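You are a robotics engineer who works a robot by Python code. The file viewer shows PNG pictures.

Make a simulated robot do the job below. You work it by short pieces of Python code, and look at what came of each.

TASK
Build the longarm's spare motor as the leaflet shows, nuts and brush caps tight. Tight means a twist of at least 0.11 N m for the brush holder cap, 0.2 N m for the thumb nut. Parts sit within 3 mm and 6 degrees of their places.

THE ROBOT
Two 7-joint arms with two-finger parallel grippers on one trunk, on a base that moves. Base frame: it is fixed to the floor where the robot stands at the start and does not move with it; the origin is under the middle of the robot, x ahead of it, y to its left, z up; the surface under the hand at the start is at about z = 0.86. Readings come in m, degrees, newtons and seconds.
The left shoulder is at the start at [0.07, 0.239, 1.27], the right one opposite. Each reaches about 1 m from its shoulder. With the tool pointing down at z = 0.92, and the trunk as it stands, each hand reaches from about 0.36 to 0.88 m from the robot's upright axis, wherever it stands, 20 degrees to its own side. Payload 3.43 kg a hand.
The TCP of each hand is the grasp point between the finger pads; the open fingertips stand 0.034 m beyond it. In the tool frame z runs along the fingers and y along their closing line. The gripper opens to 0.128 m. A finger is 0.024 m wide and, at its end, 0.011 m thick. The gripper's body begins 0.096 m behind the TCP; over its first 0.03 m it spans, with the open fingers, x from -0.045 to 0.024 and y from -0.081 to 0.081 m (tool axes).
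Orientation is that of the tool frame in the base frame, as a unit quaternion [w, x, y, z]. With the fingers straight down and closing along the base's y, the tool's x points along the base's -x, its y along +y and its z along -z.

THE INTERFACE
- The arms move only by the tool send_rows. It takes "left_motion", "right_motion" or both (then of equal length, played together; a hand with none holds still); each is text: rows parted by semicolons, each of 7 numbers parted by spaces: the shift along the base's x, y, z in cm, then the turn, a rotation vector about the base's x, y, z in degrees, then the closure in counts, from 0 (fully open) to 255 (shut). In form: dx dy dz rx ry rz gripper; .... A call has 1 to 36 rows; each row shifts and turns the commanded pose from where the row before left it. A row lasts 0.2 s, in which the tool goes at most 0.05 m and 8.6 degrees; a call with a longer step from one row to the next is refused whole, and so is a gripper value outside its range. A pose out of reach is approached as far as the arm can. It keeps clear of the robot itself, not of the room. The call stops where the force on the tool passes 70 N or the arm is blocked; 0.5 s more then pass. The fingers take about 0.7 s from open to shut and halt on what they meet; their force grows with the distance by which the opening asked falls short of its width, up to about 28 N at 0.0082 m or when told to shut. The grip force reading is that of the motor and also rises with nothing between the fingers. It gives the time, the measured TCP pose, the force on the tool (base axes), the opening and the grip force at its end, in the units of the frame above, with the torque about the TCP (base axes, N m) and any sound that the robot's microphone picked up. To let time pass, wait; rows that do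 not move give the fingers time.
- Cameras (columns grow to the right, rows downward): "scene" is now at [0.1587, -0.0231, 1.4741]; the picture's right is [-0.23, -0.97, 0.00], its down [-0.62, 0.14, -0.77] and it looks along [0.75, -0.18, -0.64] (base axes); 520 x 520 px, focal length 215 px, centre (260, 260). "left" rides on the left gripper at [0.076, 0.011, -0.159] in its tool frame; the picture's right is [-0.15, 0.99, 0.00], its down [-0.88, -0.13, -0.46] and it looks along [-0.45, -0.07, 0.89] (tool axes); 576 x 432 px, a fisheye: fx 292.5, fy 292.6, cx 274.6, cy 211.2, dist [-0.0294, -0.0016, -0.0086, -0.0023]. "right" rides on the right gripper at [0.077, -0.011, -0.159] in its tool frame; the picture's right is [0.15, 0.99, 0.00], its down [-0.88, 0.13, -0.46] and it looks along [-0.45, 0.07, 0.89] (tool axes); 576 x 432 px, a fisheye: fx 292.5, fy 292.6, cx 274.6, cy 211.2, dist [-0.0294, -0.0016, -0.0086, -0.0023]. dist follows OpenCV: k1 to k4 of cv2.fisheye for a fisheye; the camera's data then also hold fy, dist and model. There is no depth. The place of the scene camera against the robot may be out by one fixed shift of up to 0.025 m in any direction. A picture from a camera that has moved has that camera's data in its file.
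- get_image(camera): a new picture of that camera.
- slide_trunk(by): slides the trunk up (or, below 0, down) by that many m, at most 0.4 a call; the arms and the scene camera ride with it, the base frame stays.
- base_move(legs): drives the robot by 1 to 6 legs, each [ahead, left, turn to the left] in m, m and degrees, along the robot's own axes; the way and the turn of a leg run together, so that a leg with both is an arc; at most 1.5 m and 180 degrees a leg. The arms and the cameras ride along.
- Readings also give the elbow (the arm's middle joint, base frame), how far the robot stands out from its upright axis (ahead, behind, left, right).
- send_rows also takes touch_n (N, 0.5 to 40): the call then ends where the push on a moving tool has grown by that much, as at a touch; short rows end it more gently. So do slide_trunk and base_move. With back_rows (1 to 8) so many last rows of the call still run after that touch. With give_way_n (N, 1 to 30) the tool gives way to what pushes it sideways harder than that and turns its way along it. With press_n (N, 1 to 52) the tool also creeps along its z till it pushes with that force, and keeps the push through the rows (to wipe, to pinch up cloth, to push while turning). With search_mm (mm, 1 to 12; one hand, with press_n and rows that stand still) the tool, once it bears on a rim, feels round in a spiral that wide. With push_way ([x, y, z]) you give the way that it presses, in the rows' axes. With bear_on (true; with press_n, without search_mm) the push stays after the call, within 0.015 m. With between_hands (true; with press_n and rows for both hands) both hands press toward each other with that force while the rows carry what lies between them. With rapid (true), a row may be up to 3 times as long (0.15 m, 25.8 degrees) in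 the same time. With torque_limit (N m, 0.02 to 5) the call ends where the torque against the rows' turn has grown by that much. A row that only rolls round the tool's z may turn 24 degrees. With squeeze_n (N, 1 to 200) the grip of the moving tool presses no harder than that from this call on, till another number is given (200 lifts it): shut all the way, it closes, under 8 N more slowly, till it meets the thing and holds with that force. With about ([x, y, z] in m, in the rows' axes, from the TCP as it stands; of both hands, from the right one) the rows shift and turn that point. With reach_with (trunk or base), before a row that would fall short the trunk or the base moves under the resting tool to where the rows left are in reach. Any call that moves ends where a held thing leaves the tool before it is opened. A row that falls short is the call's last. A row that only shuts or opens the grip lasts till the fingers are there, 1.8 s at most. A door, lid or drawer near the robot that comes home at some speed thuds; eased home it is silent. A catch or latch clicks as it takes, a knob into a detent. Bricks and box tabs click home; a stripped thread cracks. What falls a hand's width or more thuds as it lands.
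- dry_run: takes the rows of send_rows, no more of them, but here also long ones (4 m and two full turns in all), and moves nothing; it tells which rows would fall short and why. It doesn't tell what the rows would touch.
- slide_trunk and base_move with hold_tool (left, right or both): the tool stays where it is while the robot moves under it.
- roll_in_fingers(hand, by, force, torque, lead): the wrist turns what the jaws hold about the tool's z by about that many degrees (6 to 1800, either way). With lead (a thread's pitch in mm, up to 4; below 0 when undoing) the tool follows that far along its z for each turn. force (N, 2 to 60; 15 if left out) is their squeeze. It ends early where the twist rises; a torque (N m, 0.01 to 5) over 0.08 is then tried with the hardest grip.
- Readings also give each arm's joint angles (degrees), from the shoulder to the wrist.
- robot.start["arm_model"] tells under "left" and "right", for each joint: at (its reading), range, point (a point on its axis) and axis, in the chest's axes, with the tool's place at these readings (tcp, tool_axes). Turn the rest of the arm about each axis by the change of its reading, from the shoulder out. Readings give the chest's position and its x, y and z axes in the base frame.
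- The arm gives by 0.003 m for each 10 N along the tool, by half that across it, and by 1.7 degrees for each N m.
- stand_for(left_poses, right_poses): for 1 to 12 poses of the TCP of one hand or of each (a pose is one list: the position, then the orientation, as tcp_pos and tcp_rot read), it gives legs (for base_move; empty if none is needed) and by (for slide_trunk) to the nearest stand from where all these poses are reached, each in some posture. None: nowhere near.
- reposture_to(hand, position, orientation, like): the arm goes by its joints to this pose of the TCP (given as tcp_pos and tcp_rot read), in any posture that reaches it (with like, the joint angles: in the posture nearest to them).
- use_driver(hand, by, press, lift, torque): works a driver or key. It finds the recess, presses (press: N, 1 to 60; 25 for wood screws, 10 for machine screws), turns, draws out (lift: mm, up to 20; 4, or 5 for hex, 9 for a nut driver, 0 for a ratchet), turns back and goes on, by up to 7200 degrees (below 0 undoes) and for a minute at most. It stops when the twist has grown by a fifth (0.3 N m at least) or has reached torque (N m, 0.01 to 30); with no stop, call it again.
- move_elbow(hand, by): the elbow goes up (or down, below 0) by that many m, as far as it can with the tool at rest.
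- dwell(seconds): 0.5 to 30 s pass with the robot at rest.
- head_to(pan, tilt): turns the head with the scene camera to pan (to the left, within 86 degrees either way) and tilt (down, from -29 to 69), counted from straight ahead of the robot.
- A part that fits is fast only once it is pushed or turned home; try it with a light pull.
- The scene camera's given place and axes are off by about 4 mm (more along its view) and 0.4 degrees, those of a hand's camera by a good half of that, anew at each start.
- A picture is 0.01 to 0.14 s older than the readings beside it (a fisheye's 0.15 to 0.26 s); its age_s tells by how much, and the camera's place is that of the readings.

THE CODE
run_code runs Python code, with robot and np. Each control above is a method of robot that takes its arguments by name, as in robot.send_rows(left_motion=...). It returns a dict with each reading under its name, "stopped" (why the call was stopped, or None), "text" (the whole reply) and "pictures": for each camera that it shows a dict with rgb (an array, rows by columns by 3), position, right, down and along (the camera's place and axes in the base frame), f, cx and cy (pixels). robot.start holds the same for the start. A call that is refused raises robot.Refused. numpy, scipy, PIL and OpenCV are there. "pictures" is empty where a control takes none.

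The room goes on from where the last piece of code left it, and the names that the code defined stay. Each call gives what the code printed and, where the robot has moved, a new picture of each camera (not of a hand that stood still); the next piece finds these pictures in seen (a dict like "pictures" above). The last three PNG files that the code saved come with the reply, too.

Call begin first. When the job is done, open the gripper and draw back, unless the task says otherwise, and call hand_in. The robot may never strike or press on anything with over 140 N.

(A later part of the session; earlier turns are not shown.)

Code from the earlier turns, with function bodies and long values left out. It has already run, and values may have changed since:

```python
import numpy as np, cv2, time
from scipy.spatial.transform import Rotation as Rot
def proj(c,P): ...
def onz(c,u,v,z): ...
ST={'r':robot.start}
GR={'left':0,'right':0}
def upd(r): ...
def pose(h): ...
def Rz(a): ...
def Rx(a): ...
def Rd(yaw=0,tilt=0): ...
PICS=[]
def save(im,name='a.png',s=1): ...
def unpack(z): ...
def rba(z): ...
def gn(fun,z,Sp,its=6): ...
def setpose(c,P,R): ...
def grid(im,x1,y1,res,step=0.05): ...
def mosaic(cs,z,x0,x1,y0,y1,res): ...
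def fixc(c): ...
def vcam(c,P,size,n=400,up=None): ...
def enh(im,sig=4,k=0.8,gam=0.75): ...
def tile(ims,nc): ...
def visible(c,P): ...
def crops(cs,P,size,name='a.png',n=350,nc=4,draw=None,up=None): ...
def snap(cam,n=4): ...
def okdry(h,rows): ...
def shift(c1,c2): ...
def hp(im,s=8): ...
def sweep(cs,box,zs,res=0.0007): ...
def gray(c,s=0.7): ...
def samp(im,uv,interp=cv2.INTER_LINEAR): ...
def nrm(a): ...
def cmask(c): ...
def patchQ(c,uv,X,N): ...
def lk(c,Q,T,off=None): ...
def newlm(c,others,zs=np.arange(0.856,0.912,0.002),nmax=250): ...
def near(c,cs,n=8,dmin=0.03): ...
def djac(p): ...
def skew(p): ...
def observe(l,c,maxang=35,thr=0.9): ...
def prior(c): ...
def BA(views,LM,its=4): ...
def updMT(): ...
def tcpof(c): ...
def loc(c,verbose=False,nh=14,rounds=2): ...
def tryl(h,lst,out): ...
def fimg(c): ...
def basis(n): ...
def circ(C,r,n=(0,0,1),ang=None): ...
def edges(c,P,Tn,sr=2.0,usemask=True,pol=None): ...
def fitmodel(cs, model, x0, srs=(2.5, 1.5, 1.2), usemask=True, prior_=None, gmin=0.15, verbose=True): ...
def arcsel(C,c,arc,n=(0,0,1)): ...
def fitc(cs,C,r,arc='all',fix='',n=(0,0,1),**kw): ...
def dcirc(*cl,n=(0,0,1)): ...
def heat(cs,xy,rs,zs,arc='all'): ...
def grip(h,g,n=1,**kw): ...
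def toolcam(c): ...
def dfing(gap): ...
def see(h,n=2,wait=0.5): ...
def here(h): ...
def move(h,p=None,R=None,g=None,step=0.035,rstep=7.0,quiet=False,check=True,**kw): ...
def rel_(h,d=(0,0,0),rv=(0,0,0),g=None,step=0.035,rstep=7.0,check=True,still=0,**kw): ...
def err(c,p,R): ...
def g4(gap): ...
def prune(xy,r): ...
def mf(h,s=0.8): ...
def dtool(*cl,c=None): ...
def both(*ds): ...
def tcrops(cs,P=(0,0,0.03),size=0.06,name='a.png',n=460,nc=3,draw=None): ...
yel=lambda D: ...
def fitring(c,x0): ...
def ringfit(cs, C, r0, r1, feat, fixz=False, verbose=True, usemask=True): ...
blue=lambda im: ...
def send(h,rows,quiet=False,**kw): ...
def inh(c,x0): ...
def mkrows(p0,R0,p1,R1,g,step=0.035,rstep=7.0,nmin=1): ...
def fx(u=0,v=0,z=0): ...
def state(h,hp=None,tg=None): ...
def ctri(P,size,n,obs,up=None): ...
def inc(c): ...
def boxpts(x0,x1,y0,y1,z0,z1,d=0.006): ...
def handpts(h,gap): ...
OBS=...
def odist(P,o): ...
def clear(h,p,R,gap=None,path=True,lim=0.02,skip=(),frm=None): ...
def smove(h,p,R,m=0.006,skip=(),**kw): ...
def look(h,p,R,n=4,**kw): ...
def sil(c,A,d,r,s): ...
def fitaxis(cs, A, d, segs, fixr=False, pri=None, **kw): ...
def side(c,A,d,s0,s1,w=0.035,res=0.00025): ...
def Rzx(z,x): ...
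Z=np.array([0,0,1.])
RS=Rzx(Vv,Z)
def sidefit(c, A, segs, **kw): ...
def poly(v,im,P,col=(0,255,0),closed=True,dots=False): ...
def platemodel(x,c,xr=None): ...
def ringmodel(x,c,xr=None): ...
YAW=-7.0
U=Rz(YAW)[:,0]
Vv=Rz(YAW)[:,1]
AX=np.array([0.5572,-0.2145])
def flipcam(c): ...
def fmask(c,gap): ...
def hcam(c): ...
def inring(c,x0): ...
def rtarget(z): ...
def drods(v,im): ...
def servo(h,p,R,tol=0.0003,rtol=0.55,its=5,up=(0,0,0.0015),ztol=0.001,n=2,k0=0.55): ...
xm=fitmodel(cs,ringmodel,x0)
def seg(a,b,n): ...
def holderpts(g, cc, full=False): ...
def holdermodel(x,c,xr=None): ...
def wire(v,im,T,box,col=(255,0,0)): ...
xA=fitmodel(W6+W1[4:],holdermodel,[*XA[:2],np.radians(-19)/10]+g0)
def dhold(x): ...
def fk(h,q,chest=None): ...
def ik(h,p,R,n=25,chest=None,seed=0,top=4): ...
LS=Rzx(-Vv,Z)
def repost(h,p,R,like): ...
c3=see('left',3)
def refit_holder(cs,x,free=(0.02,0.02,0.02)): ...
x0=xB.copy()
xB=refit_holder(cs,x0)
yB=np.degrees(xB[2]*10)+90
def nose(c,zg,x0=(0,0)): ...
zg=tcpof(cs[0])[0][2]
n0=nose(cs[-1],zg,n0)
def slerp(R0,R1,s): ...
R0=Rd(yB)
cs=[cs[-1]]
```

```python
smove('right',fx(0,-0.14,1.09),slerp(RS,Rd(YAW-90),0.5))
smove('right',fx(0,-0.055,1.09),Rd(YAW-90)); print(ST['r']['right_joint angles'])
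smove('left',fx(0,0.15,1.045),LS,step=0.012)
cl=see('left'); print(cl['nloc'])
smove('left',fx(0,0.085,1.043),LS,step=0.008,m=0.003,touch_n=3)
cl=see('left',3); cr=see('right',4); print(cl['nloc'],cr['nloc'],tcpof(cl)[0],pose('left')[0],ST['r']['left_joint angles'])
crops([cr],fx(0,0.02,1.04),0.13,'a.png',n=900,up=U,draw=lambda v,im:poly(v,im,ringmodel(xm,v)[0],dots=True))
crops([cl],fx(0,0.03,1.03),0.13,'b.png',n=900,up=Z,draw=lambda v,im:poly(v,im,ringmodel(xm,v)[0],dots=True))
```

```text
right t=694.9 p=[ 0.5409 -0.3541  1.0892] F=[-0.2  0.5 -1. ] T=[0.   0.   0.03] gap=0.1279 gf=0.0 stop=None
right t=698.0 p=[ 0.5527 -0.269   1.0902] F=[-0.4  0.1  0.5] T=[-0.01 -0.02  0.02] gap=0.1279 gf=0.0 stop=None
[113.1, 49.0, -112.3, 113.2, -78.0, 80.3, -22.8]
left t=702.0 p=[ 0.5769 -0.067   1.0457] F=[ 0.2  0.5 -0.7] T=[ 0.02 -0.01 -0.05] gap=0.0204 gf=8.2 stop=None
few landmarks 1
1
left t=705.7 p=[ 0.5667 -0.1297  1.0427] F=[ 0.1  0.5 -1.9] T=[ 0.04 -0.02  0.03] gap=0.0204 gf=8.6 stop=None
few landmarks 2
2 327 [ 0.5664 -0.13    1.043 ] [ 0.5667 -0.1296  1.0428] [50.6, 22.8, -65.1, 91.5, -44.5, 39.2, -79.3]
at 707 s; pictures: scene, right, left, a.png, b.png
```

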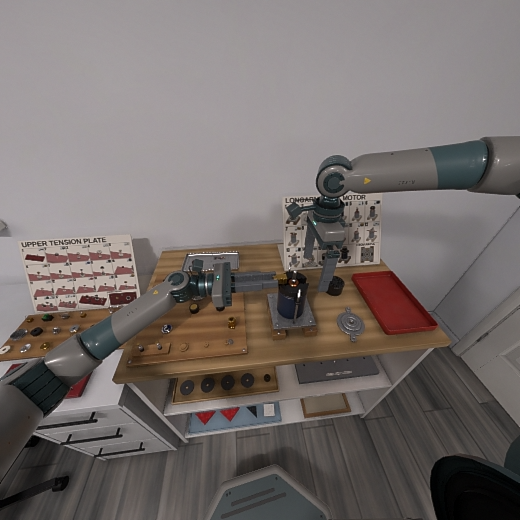

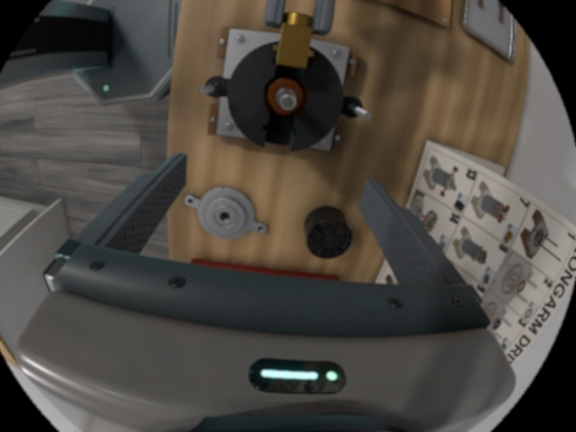

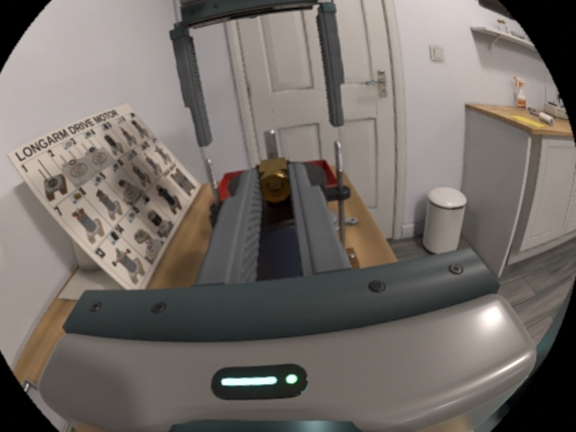

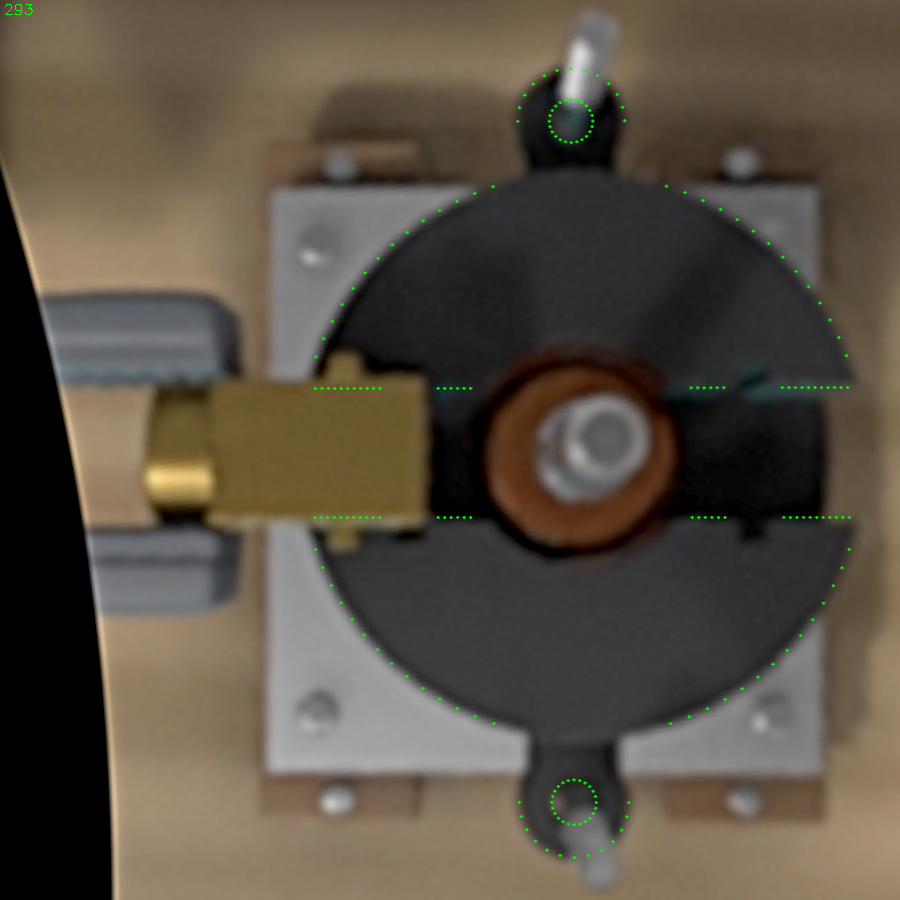

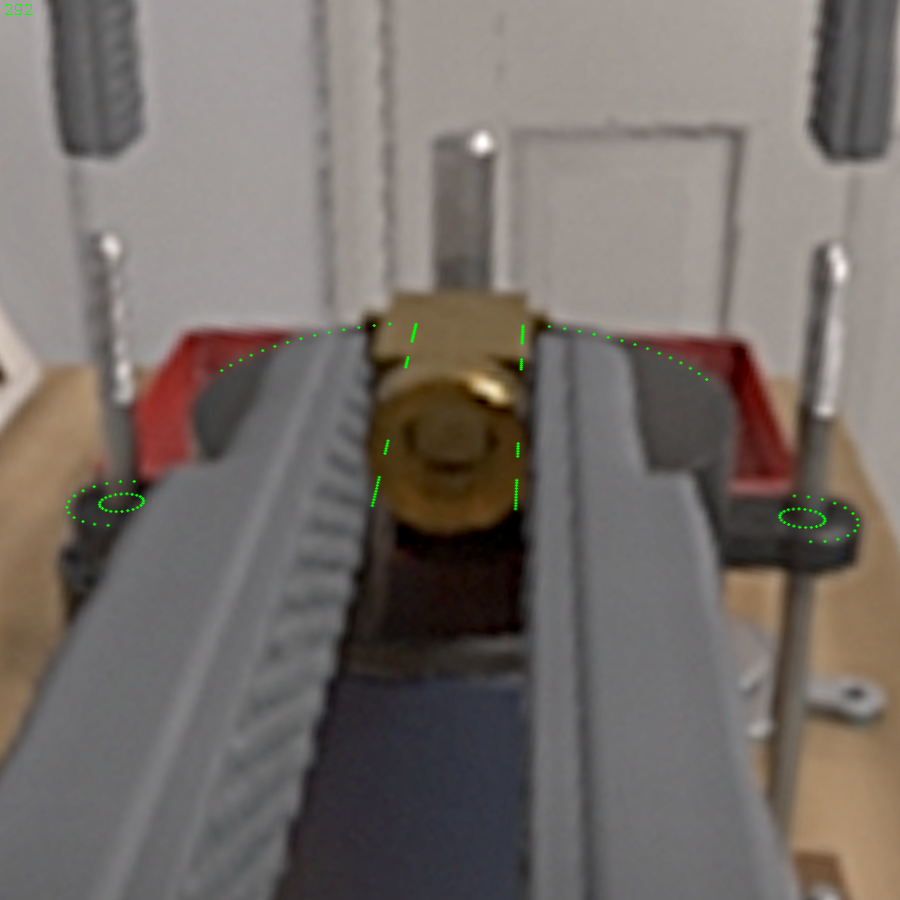

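```python
def fortho(c,z,u0,u1,v0,v1,res=0.0001,step=0.005,k=0.8):
    Ug,Vg=np.meshgrid(np.arange(u1,u0,-res),np.arange(v1,v0,-res),indexing='ij')
    P=fx(0,0,z)+Ug[...,None]*U+Vg[...,None]*Vv; im=enh(samp(c['rgb'],proj(c,P),cv2.INTER_CUBIC),sig=0.001/res,k=k,gam=0.6)
    for a in np.arange(np.ceil(u0/step)*step,u1,step):
        for b in np.arange(np.ceil(v0/step)*step,v1,step):
            cv2.circle(im,(int(round((v1-b)/res)),int(round((u1-a)/res))),1,(0,255,0),-1)
        cv2.putText(im,'%d'%round(a*1000),(2,int((u1-a)/res)+4),0,0.4,(0,255,0),1)
    for b in np.arange(np.ceil(v0/step)*step,v1,step): cv2.putText(im,'%d'%round(b*1000),(int((v1-b)/res)-8,12),0,0.4,(0,255,0),1)
    return im
def ringhalf(x,c,xr=None):
    P,T=ringmodel(x,c,xr); P0,_=ringmodel(x if xr is None else xr,c,xr); q=(P0-fx(0,0,0))@Rz(YAW); k=~((np.abs(q[:,0])<0.027)&(q[:,1]*SIDE>0)); return P[k],T[k]
SIDE=1
def ringoff(c):
    x=fitmodel([c],ringhalf,xm,prior_=[0.02,0.02,1e-6,0.02,1e-6,0.001,1e-6,0.001,0.001],verbose=False); d=np.r_[x[:2]-AX,0]@Rz(YAW); print('   ring uv',np.round(d[:2]*1000,2),'yaw',np.round(np.degrees(x[3]*10)-YAW,2)); return d
ringoff(cr)
save(np.vstack([fortho(cr,1.0515,-0.025,0.025,-0.05,0.07),fortho(PICS[253],1.0262,-0.02,0.02,-0.05,0.07),fortho(cr,1.0262,-0.02,0.02,-0.05,0.07)]))
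```

```text
ring uv [-0.05  0.14] yaw 0.08
at 707 s; pictures: a.png
```

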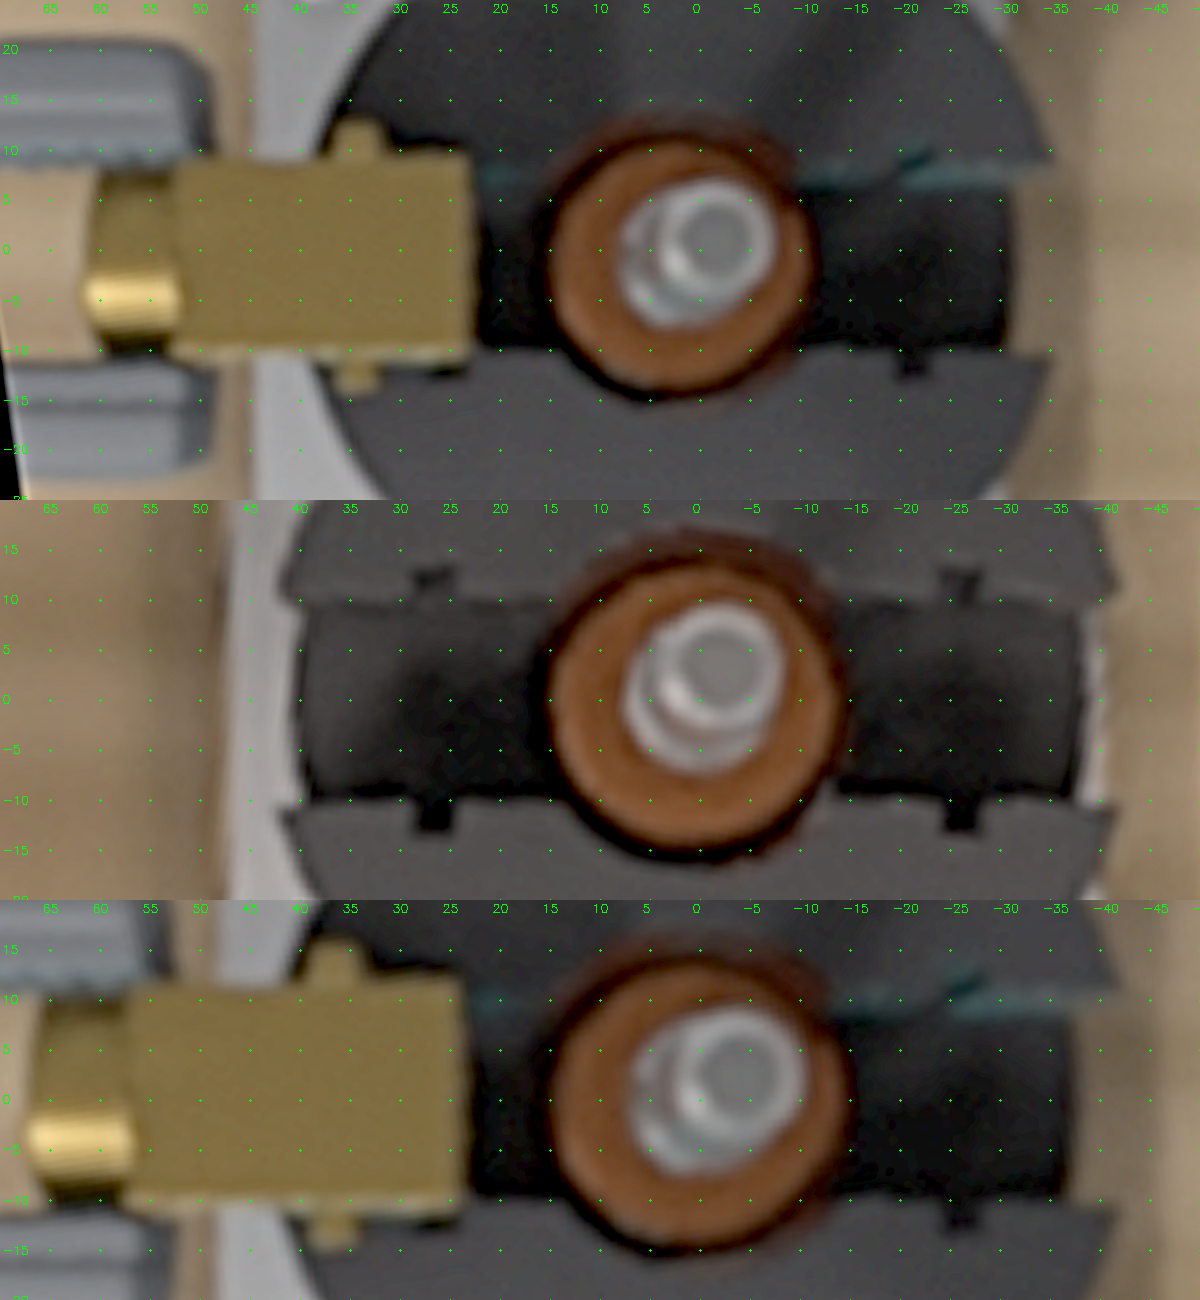

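```python
def hslot(c,x0,ztop):
    # x: u, v of rib centre, yaw/10, bias, rib half width
    def model(x,c,xr=None):
        s=SIDE; b=x[3]; o=[]
        for k in (-1,1):
            o+=[seg([k*(0.0095+b),-s*0.011,0],[k*(0.0095+b),-s*0.003,0],7),seg([k*(0.0095+b),s*0.003,0],[k*(0.0095+b),s*0.011,0],7)]
            for j in (-1,1): o.append(seg([k*0.0112,j*x[4],0],[k*0.0122,j*x[4],0],3))
        o.append(seg([-0.009,-s*(0.0111+b),0],[0.009,-s*(0.0111+b),0],8))
        Rm=Rz(YAW+np.degrees(x[2]*10)); return np.vstack([q[0] for q in o])@Rm.T+fx(x[0],x[1],ztop),np.vstack([q[1] for q in o])@Rm.T
    x=fitmodel([c],model,[x0[0],x0[1],0,0.0004,0.0022],usemask=False,srs=(3,2,1.2),verbose=False,prior_=[0.02,0.02,0.02,0.001,0.001]); print('   holder',np.round(x*1000,2),'yaw',np.round(np.degrees(x[2]*10),2))
    return x,lambda v,im:poly(v,im,model(x,v)[0],dots=True)
def nudge(h,e,up=(0,0,0.0015),k0=0.6,rv=(0,0,0)):
    e=np.array(e,float); e=np.where(np.abs(e)>0.0012,e-np.sign(e)*0.0012*(1-k0)*0.6,e*k0); up=np.array(up,float)
    return send(h,[list((e+up)*100)+list(rv)+[GR[h]],list(-up*100)+[0,0,0,GR[h]]],quiet=True)
def slot_align(h,o,x0,zax,hx,its=5):
    x=np.array(x0,float)
    for it in range(its+1):
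        upd(robot.dwell(seconds=0.5)); co=see(o,2); d=ringoff(co); z=pose(h)[0][2]+hx
        x,dr=hslot(co,x,z+0.0095); e=np.array([d[0]-x[0],d[1]+SIDE*0.0264-x[1]]); print(' err',np.round(e*1000,2),'axis z',round(z,4))
        if (np.abs(e).max()<0.0003 and abs(z-zax)<0.0015) or it==its: return co,x,dr
        nudge(h,e[0]*U+e[1]*Vv+Z*(zax-z)); x[:2]+=e
co,xh,dr=slot_align('left','right',[-0.0003,0.0342],1.039,-0.0008)
crops([co],fx(0,0.02,1.04),0.1,'a.png',n=800,up=U,draw=dr)
```

```text
ring uv [-0.12  0.19] yaw 0.18
   holder [ 0.12 34.27 -2.41  0.55  2.18] yaw -1.38
 err [-0.24 -7.68] axis z 1.0419
   ring uv [-0.16  0.3 ] yaw 0.28
   holder [ 0.02 27.49 -0.75  1.19  3.04] yaw -0.43
 err [-0.18 -0.79] axis z 1.0389
   ring uv [-0.04  0.16] yaw 0.16
   holder [-0.11 27.02  0.4   1.14  1.36] yaw 0.23
 err [ 0.06 -0.46] axis z 1.0403
   ring uv [-0.02  0.18] yaw 0.21
   holder [-0.69 27.34 -0.23  1.17  3.15] yaw -0.13
 err [ 0.67 -0.76] axis z 1.0383
   ring uv [-0.12  0.25] yaw 0.24
   holder [-0.53 25.71  0.07  1.14  2.26] yaw 0.04
 err [0.42 0.93] axis z 1.0401
   ring uv [0.09 0.25] yaw 0.37
   holder [ 0.33 26.06 -0.16  1.18  2.39] yaw -0.09
 err [-0.25  0.59] axis z 1.0375
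at 716 s; pictures: scene, left, a.png
```

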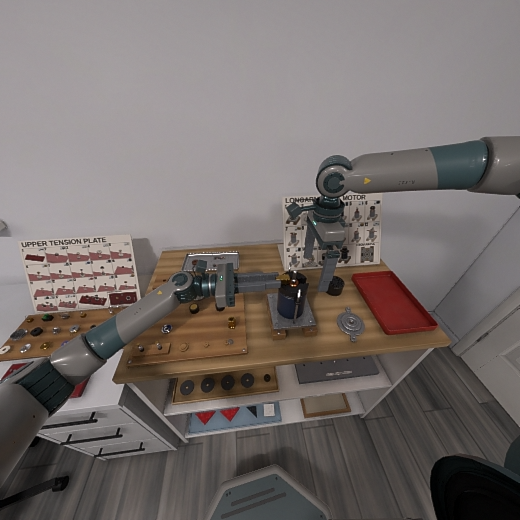

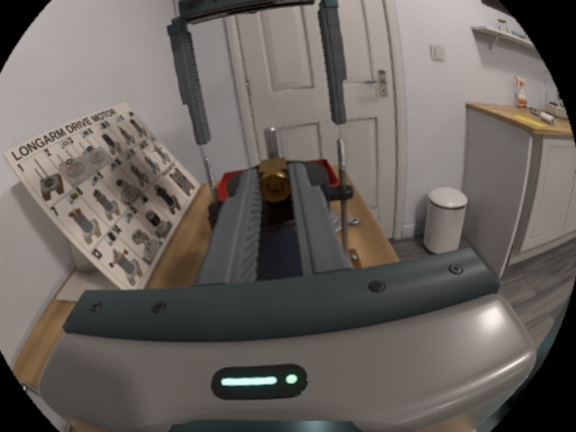

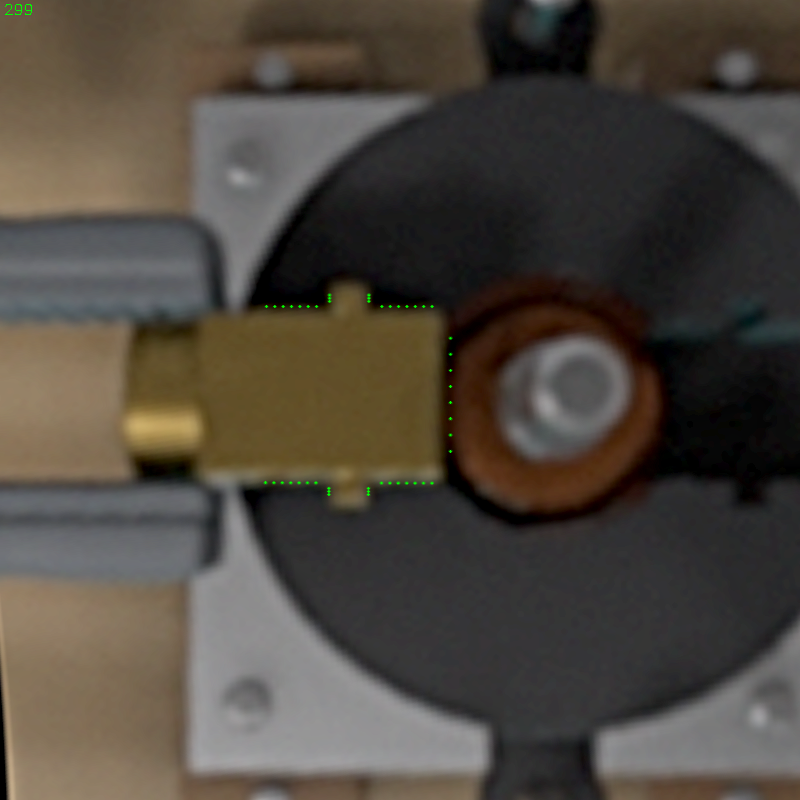

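```python
def fstate(h):
    F=mf(h); r=ST['r']; p=pose(h)[0]; print('  uvz',np.round(np.r_[(p-fx(0,0,0))@Rz(YAW)]*1000,1),'F uvz',np.round(F@Rz(YAW),1),'T',r[h+'_torque'],'gap',r[h+'_finger_gap'],'gf',r[h+'_grasp_force'])
fstate('left')
r=rel_('left',0.0003*Vv-0.008*Z,step=0.001,touch_n=2.0); fstate('left')
co=see('right',2); cl=snap('left',2)
x,dr=hslot(co,xh,pose('left')[0][2]+0.0087)
crops([co],fx(0,0.02,1.04),0.1,'a.png',n=700,up=U,draw=dr); tcrops([PICS[292],cl],P=[0,0,0.04],size=0.07,n=500,name='b.png')
```

```text
uvz [  -0.3   77.1 1038.3] F uvz [ 0.   0.4 -0.7] T [0.04, 0.02, 0.0] gap 0.0204 gf 8.5
left t=719.2 p=[ 0.5668 -0.1395  1.031 ] F=[ 0.2  0.3 -0.9] T=[ 0.    0.   -0.01] gap=0.0204 gf=8.3 stop=None
  uvz [   0.4   75.7 1030.8] F uvz [ 0.   0.1 -1. ] T [0.0, 0.0, 0.0] gap 0.0204 gf 8.3
   holder [ 0.58 26.22 -0.06  1.2   2.43] yaw -0.03
at 720 s; pictures: scene, left, a.png, b.png
```

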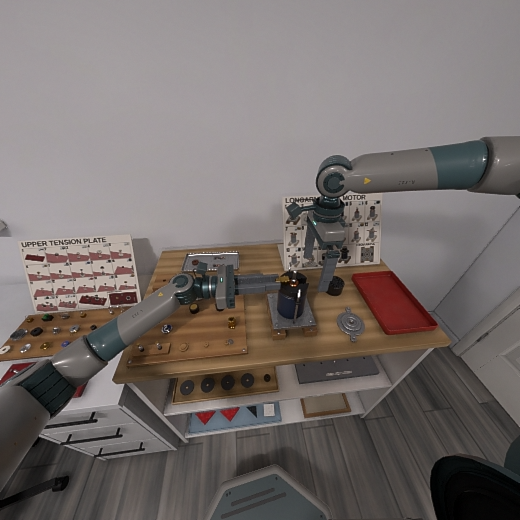

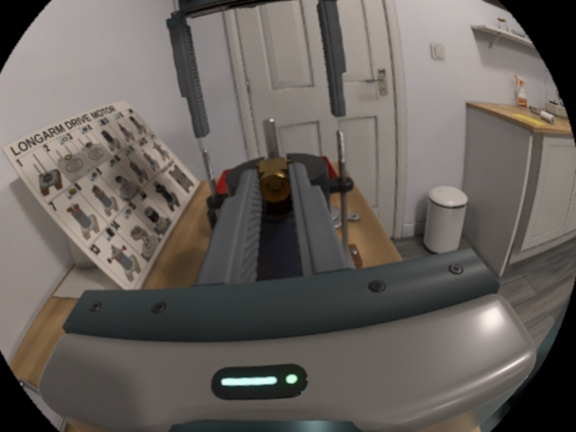

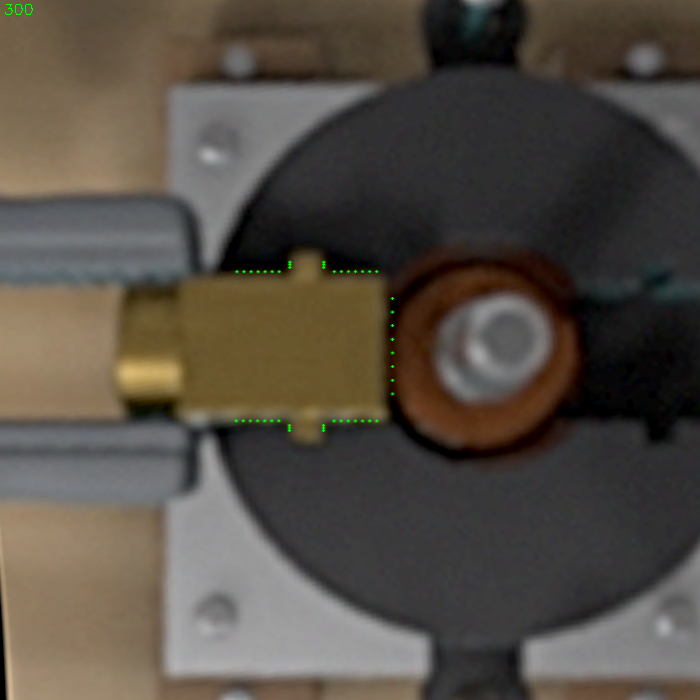

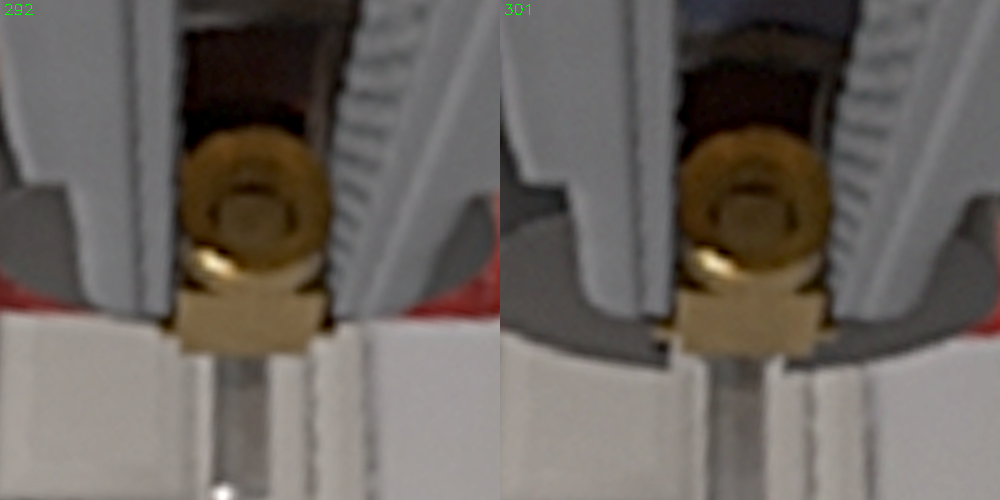

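```python
r=rel_('left',-0.0002*U+0.0002*Vv-0.019*Z,step=0.001,touch_n=2.0); fstate('left')
co=see('right',2); cl=snap('left',2)
x,dr=hslot(co,xh,pose('left')[0][2]+0.0087)
crops([co],fx(0,0.02,1.03),0.1,'a.png',n=700,up=U,draw=dr); tcrops([PICS[292],cl],P=[0,0,0.04],size=0.07,n=500,name='b.png')
```

```text
left t=724.8 p=[ 0.5667 -0.1389  1.0154] F=[ 0.1 -0.9  0.9] T=[-0.01  0.02  0.  ] gap=0.0204 gf=8.7 stop=stopped in row 19 (left hand): the force on the tool changed by as much as was asked; the commanded pose 
  uvz [   0.3   76.2 1015.4] F uvz [-0.3 -0.3  0.4] T [-0.02, -0.03, -0.02] gap 0.0204 gf 8.3
   holder [ 0.43 26.49 -0.47  0.87  1.8 ] yaw -0.27
at 726 s; pictures: scene, left, a.png, b.png
```

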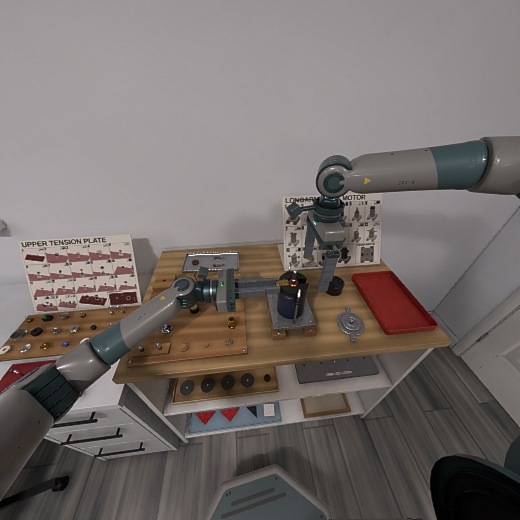

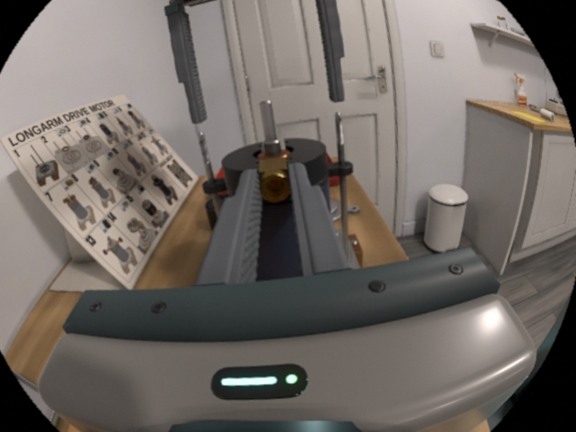

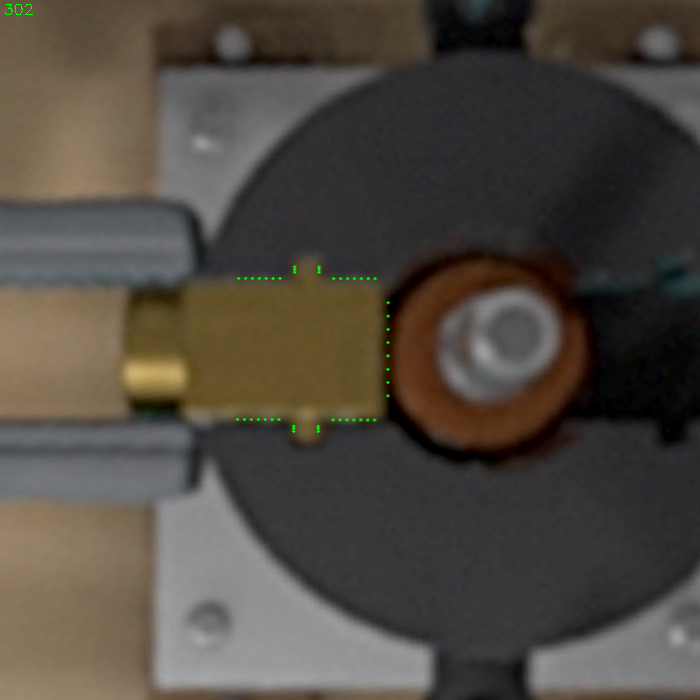

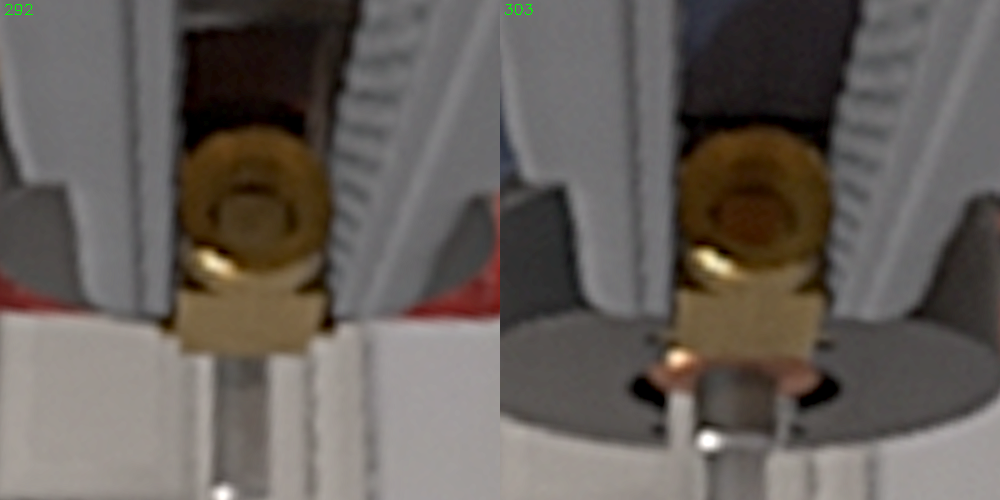

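```python
grip('left',g4(0.034),3); fstate('left')
rel_('left',0.04*Vv,step=0.008)
cl=snap('left',4); co=see('right',3); ringoff(co); x,dr=hslot(co,xh,1.0245)
crops([co],fx(0,0.02,1.03),0.1,'a.png',n=700,up=U,draw=dr)
crops([cl],fx(0,0.05,1.015),0.08,'b.png',n=700,up=Z,draw=dcirc([*fx(0,0.054,1.015),0.0058],[*fx(0,0.054,1.015),0.0101],n=Vv))
```

```text
left t=727.1 p=[ 0.5667 -0.1375  1.0165] F=[ 0.7 -0.9  0.3] T=[ 0.   -0.02  0.  ] gap=0.0342 gf=0.1 stop=None
  uvz [   0.    77.6 1016.6] F uvz [-0.2 -0.3 -0. ] T [-0.02, 0.0, 0.01] gap 0.0342 gf 0.0
left t=729.4 p=[ 0.5722 -0.0988  1.0158] F=[-0.1  0.3  0.4] T=[-0.02 -0.02  0.01] gap=0.0342 gf=0.1 stop=None
   ring uv [-0.11 -0.32] yaw -0.16
   holder [ 0.19 26.56 -0.22  0.78  1.83] yaw -0.13
at 730 s; pictures: scene, left, a.png, b.png
```

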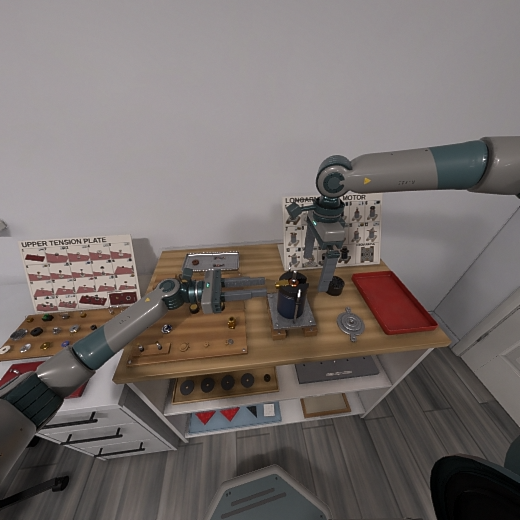

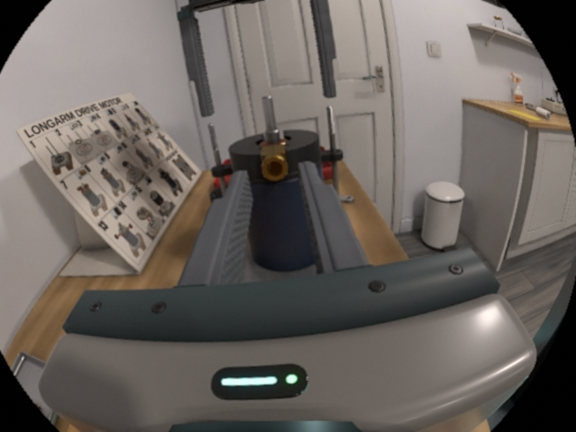

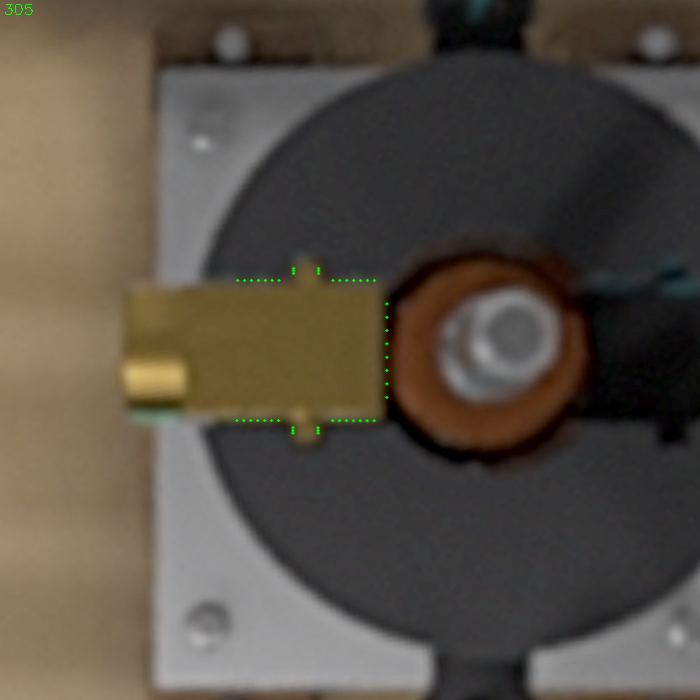

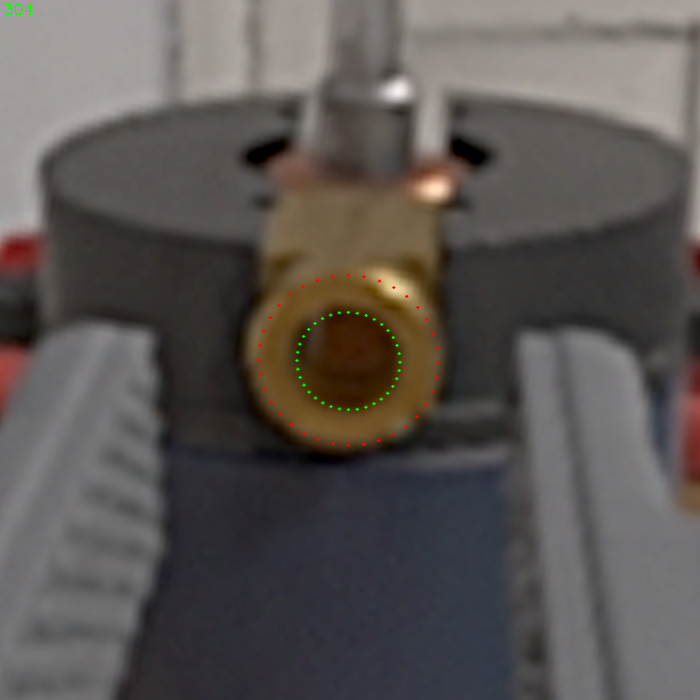

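```python
def links(h):
    _,_,pts=fk(h,ST['r'][h+'_joint angles']); P=np.linspace(pts[3],pts[5],30)
    return {b:round(float(odist(P,o)-0.055),3) for b,o in OBS.items() if odist(P,o)-0.055<0.06},np.round(pts[3],2)
smove('left',fx(0,0.30,1.10),LS)
smove('left',[0.58,0.33,1.13],Rd(YAW+90),g=0); print(ST['r']['left_joint angles'])
yA=np.degrees(xA[2]*10)-90
smove('right',fx(0,-0.055,1.13),Rd(YAW-90))
smove('right',[*xA[:2],1.12],Rd(yA),g=g4(0.036))
smove('right',[*xA[:2],1.0],Rd(yA)); print(links('right'),ST['r']['right_joint angles'])
cs=[see('right',4)]
smove('right',[*xA[:2],0.97],Rd(yA)); 
c=servo('right',[*xA[:2],0.965],Rd(yA),tol=0.0006,its=2); cs.append(c); print(links('right'))
crops(cs,[*xA[:2],0.90],0.07,n=600,draw=dhold(xA),up=np.array([0,-0.3,1]))
tcrops([c],P=[0,0,0.03],size=0.08,n=700,name='b.png',draw=dfing(ST['r']['right_finger_gap']))
```

```text
left t=732.1 p=[0.5925 0.0836 1.1021] F=[0.1 0.  0.8] T=[ 0.04  0.01 -0.04] gap=0.0342 gf=0.0 stop=None
left t=736.4 p=[0.5799 0.3297 1.1287] F=[-0.9  0.6 -0.1] T=[-0.02 -0.02  0.  ] gap=0.1278 gf=0.0 stop=None
[92.4, 54.2, -78.8, 105.5, -85.3, 102.1, -45.0]
right t=737.4 p=[ 0.5522 -0.2669  1.1302] F=[ 0.6  0.5 -0.1] T=[ 0.05  0.02 -0.01] gap=0.1279 gf=0.1 stop=None
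right t=740.4 p=[ 0.5536 -0.0202  1.1198] F=[ 0.  -0.7 -0.4] T=[-0.01 -0.01  0.01] gap=0.0366 gf=0.0 stop=None
right t=742.3 p=[ 0.5549 -0.0237  1.0004] F=[ 0.1 -0.3 -0.5] T=[0.   0.   0.03] gap=0.0366 gf=0.0 stop=None
({}, array([ 0.48, -0.33,  1.36])) [104.0, 16.6, -113.6, 104.5, -81.6, 68.1, 19.7]
right t=743.6 p=[ 0.5538 -0.0193  0.9706] F=[ 0.8 -0.5  0.5] T=[-0.01 -0.02 -0.03] gap=0.0366 gf=0.1 stop=None
  servo 307 94 [ 0.44 -0.31 -4.72] [ 0.26 -0.03 -0.2 ]
  servo 308 94 [-0.42 -0.76 -0.87] [ 0.24 -0.01 -0.15]
  servo 309 88 [ 0.04 -0.36 -0.23] [ 0.31  0.   -0.19]
({}, array([ 0.49, -0.33,  1.34]))
at 747 s; pictures: scene, right, left, a.png, b.png
```

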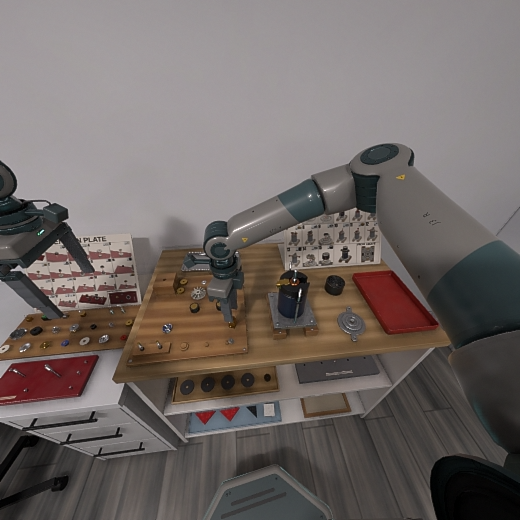

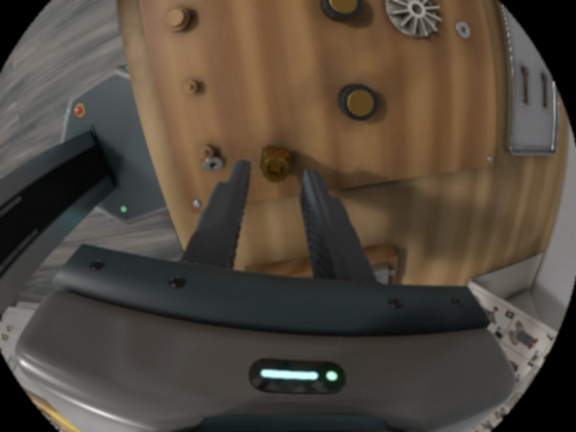

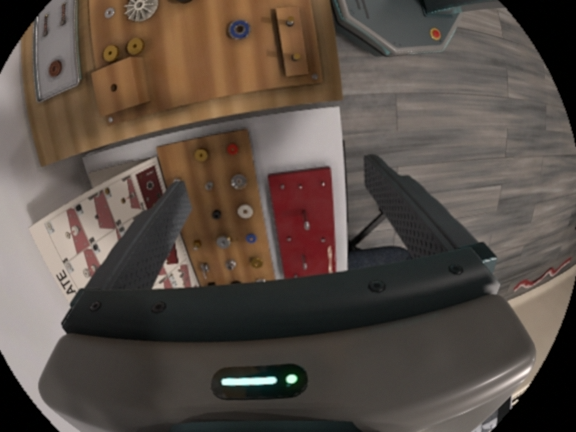

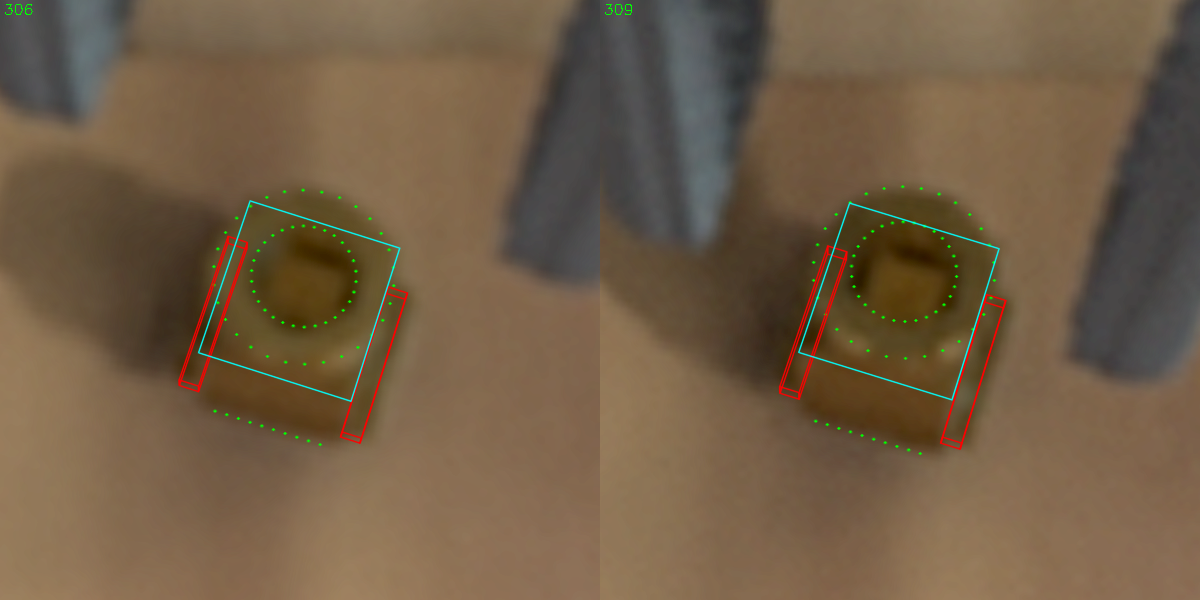

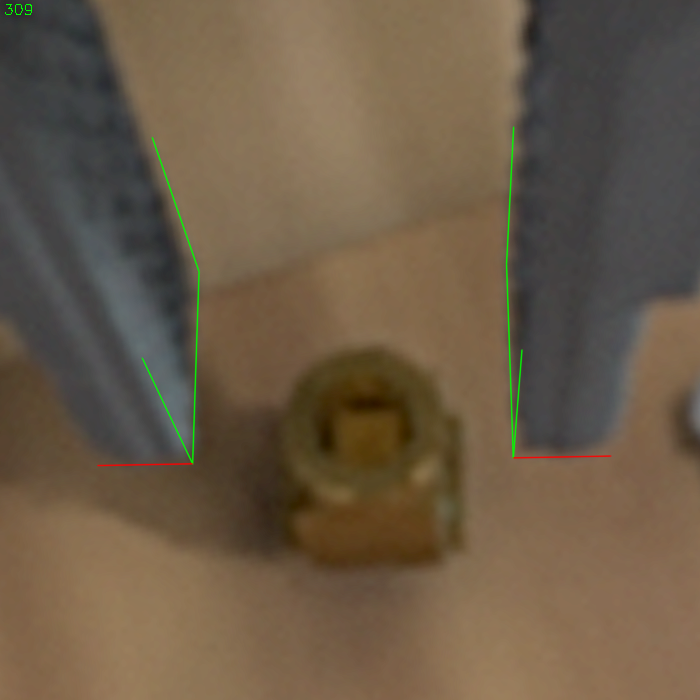

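```python
move('right',[*xA[:2],0.938],Rd(yA),step=0.007,touch_n=4)
c=servo('right',[*xA[:2],0.9335],Rd(yA),tol=0.0005,ztol=0.0005,its=3)
r=grip('right',255,3,squeeze_n=10)
cs=[state('right')]; zg=tcpof(cs[0])[0][2]; n0=nose(cs[0],zg)
rel_('right',[0,0,0.004],step=0.002); cs.append(state('right')); nose(cs[-1],zg,n0)
send('right',[[0,0,1.0,0,0,0,255],[0,0,-1.0,0,0,0,255]]*3); cs.append(snap('right',2)); nose(cs[-1],zg,n0)
tcrops(cs,P=[0,0,0.04],size=0.06,n=460,draw=dfing(0.02))
```

```text
right t=748.4 p=[ 0.5546 -0.0214  0.939 ] F=[ 0.4 -0.2  0.3] T=[ 0.01 -0.02 -0.02] gap=0.0366 gf=0.0 stop=None
  servo 310 54 [-0.56  0.35 -4.98] [-0.16 -0.12 -0.23]
  servo 311 46 [-0.12 -0.19  0.21] [-0.17 -0.05 -0.11]
right t=752.3 p=[ 0.5542 -0.0216  0.9332] F=[-0.8 -0.9  0.6] T=[-0.03  0.03  0.02] gap=0.0205 gf=8.4 stop=None
state 312 p=[554.68 -21.37 933.19] rd=[554.2 -21.6 933.2] F=[0.  0.  0.2] T=[-0.01, -0.04, 0.02] gap=0.0205
fit [ 0.27 -0.03 23.19  5.8 ] n 50 / 72 med 0.22
right t=753.9 p=[ 0.554  -0.02    0.9381] F=[-0.6 -0.1 -0.6] T=[ 0.   -0.04  0.01] gap=0.0205 gf=8.1 stop=None
state 313 p=[554.46 -20.84 937.37] rd=[554.1 -20.  938.3] F=[-0.  -0.3 -0.9] T=[0.04, 0.02, 0.0] gap=0.0205
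fit [ 0.31 -0.11 23.19  5.8 ] n 48 / 72 med 0.14
right t=756.4 p=[ 0.5538 -0.0213  0.9385] F=[-0.1  0.5  0.3] T=[-0.03  0.01  0.02] gap=0.0205 gf=8.7 stop=None
fit [ 0.44 -0.01 23.19  5.8 ] n 55 / 72 med 0.22
at 756 s; pictures: scene, right, a.png
```

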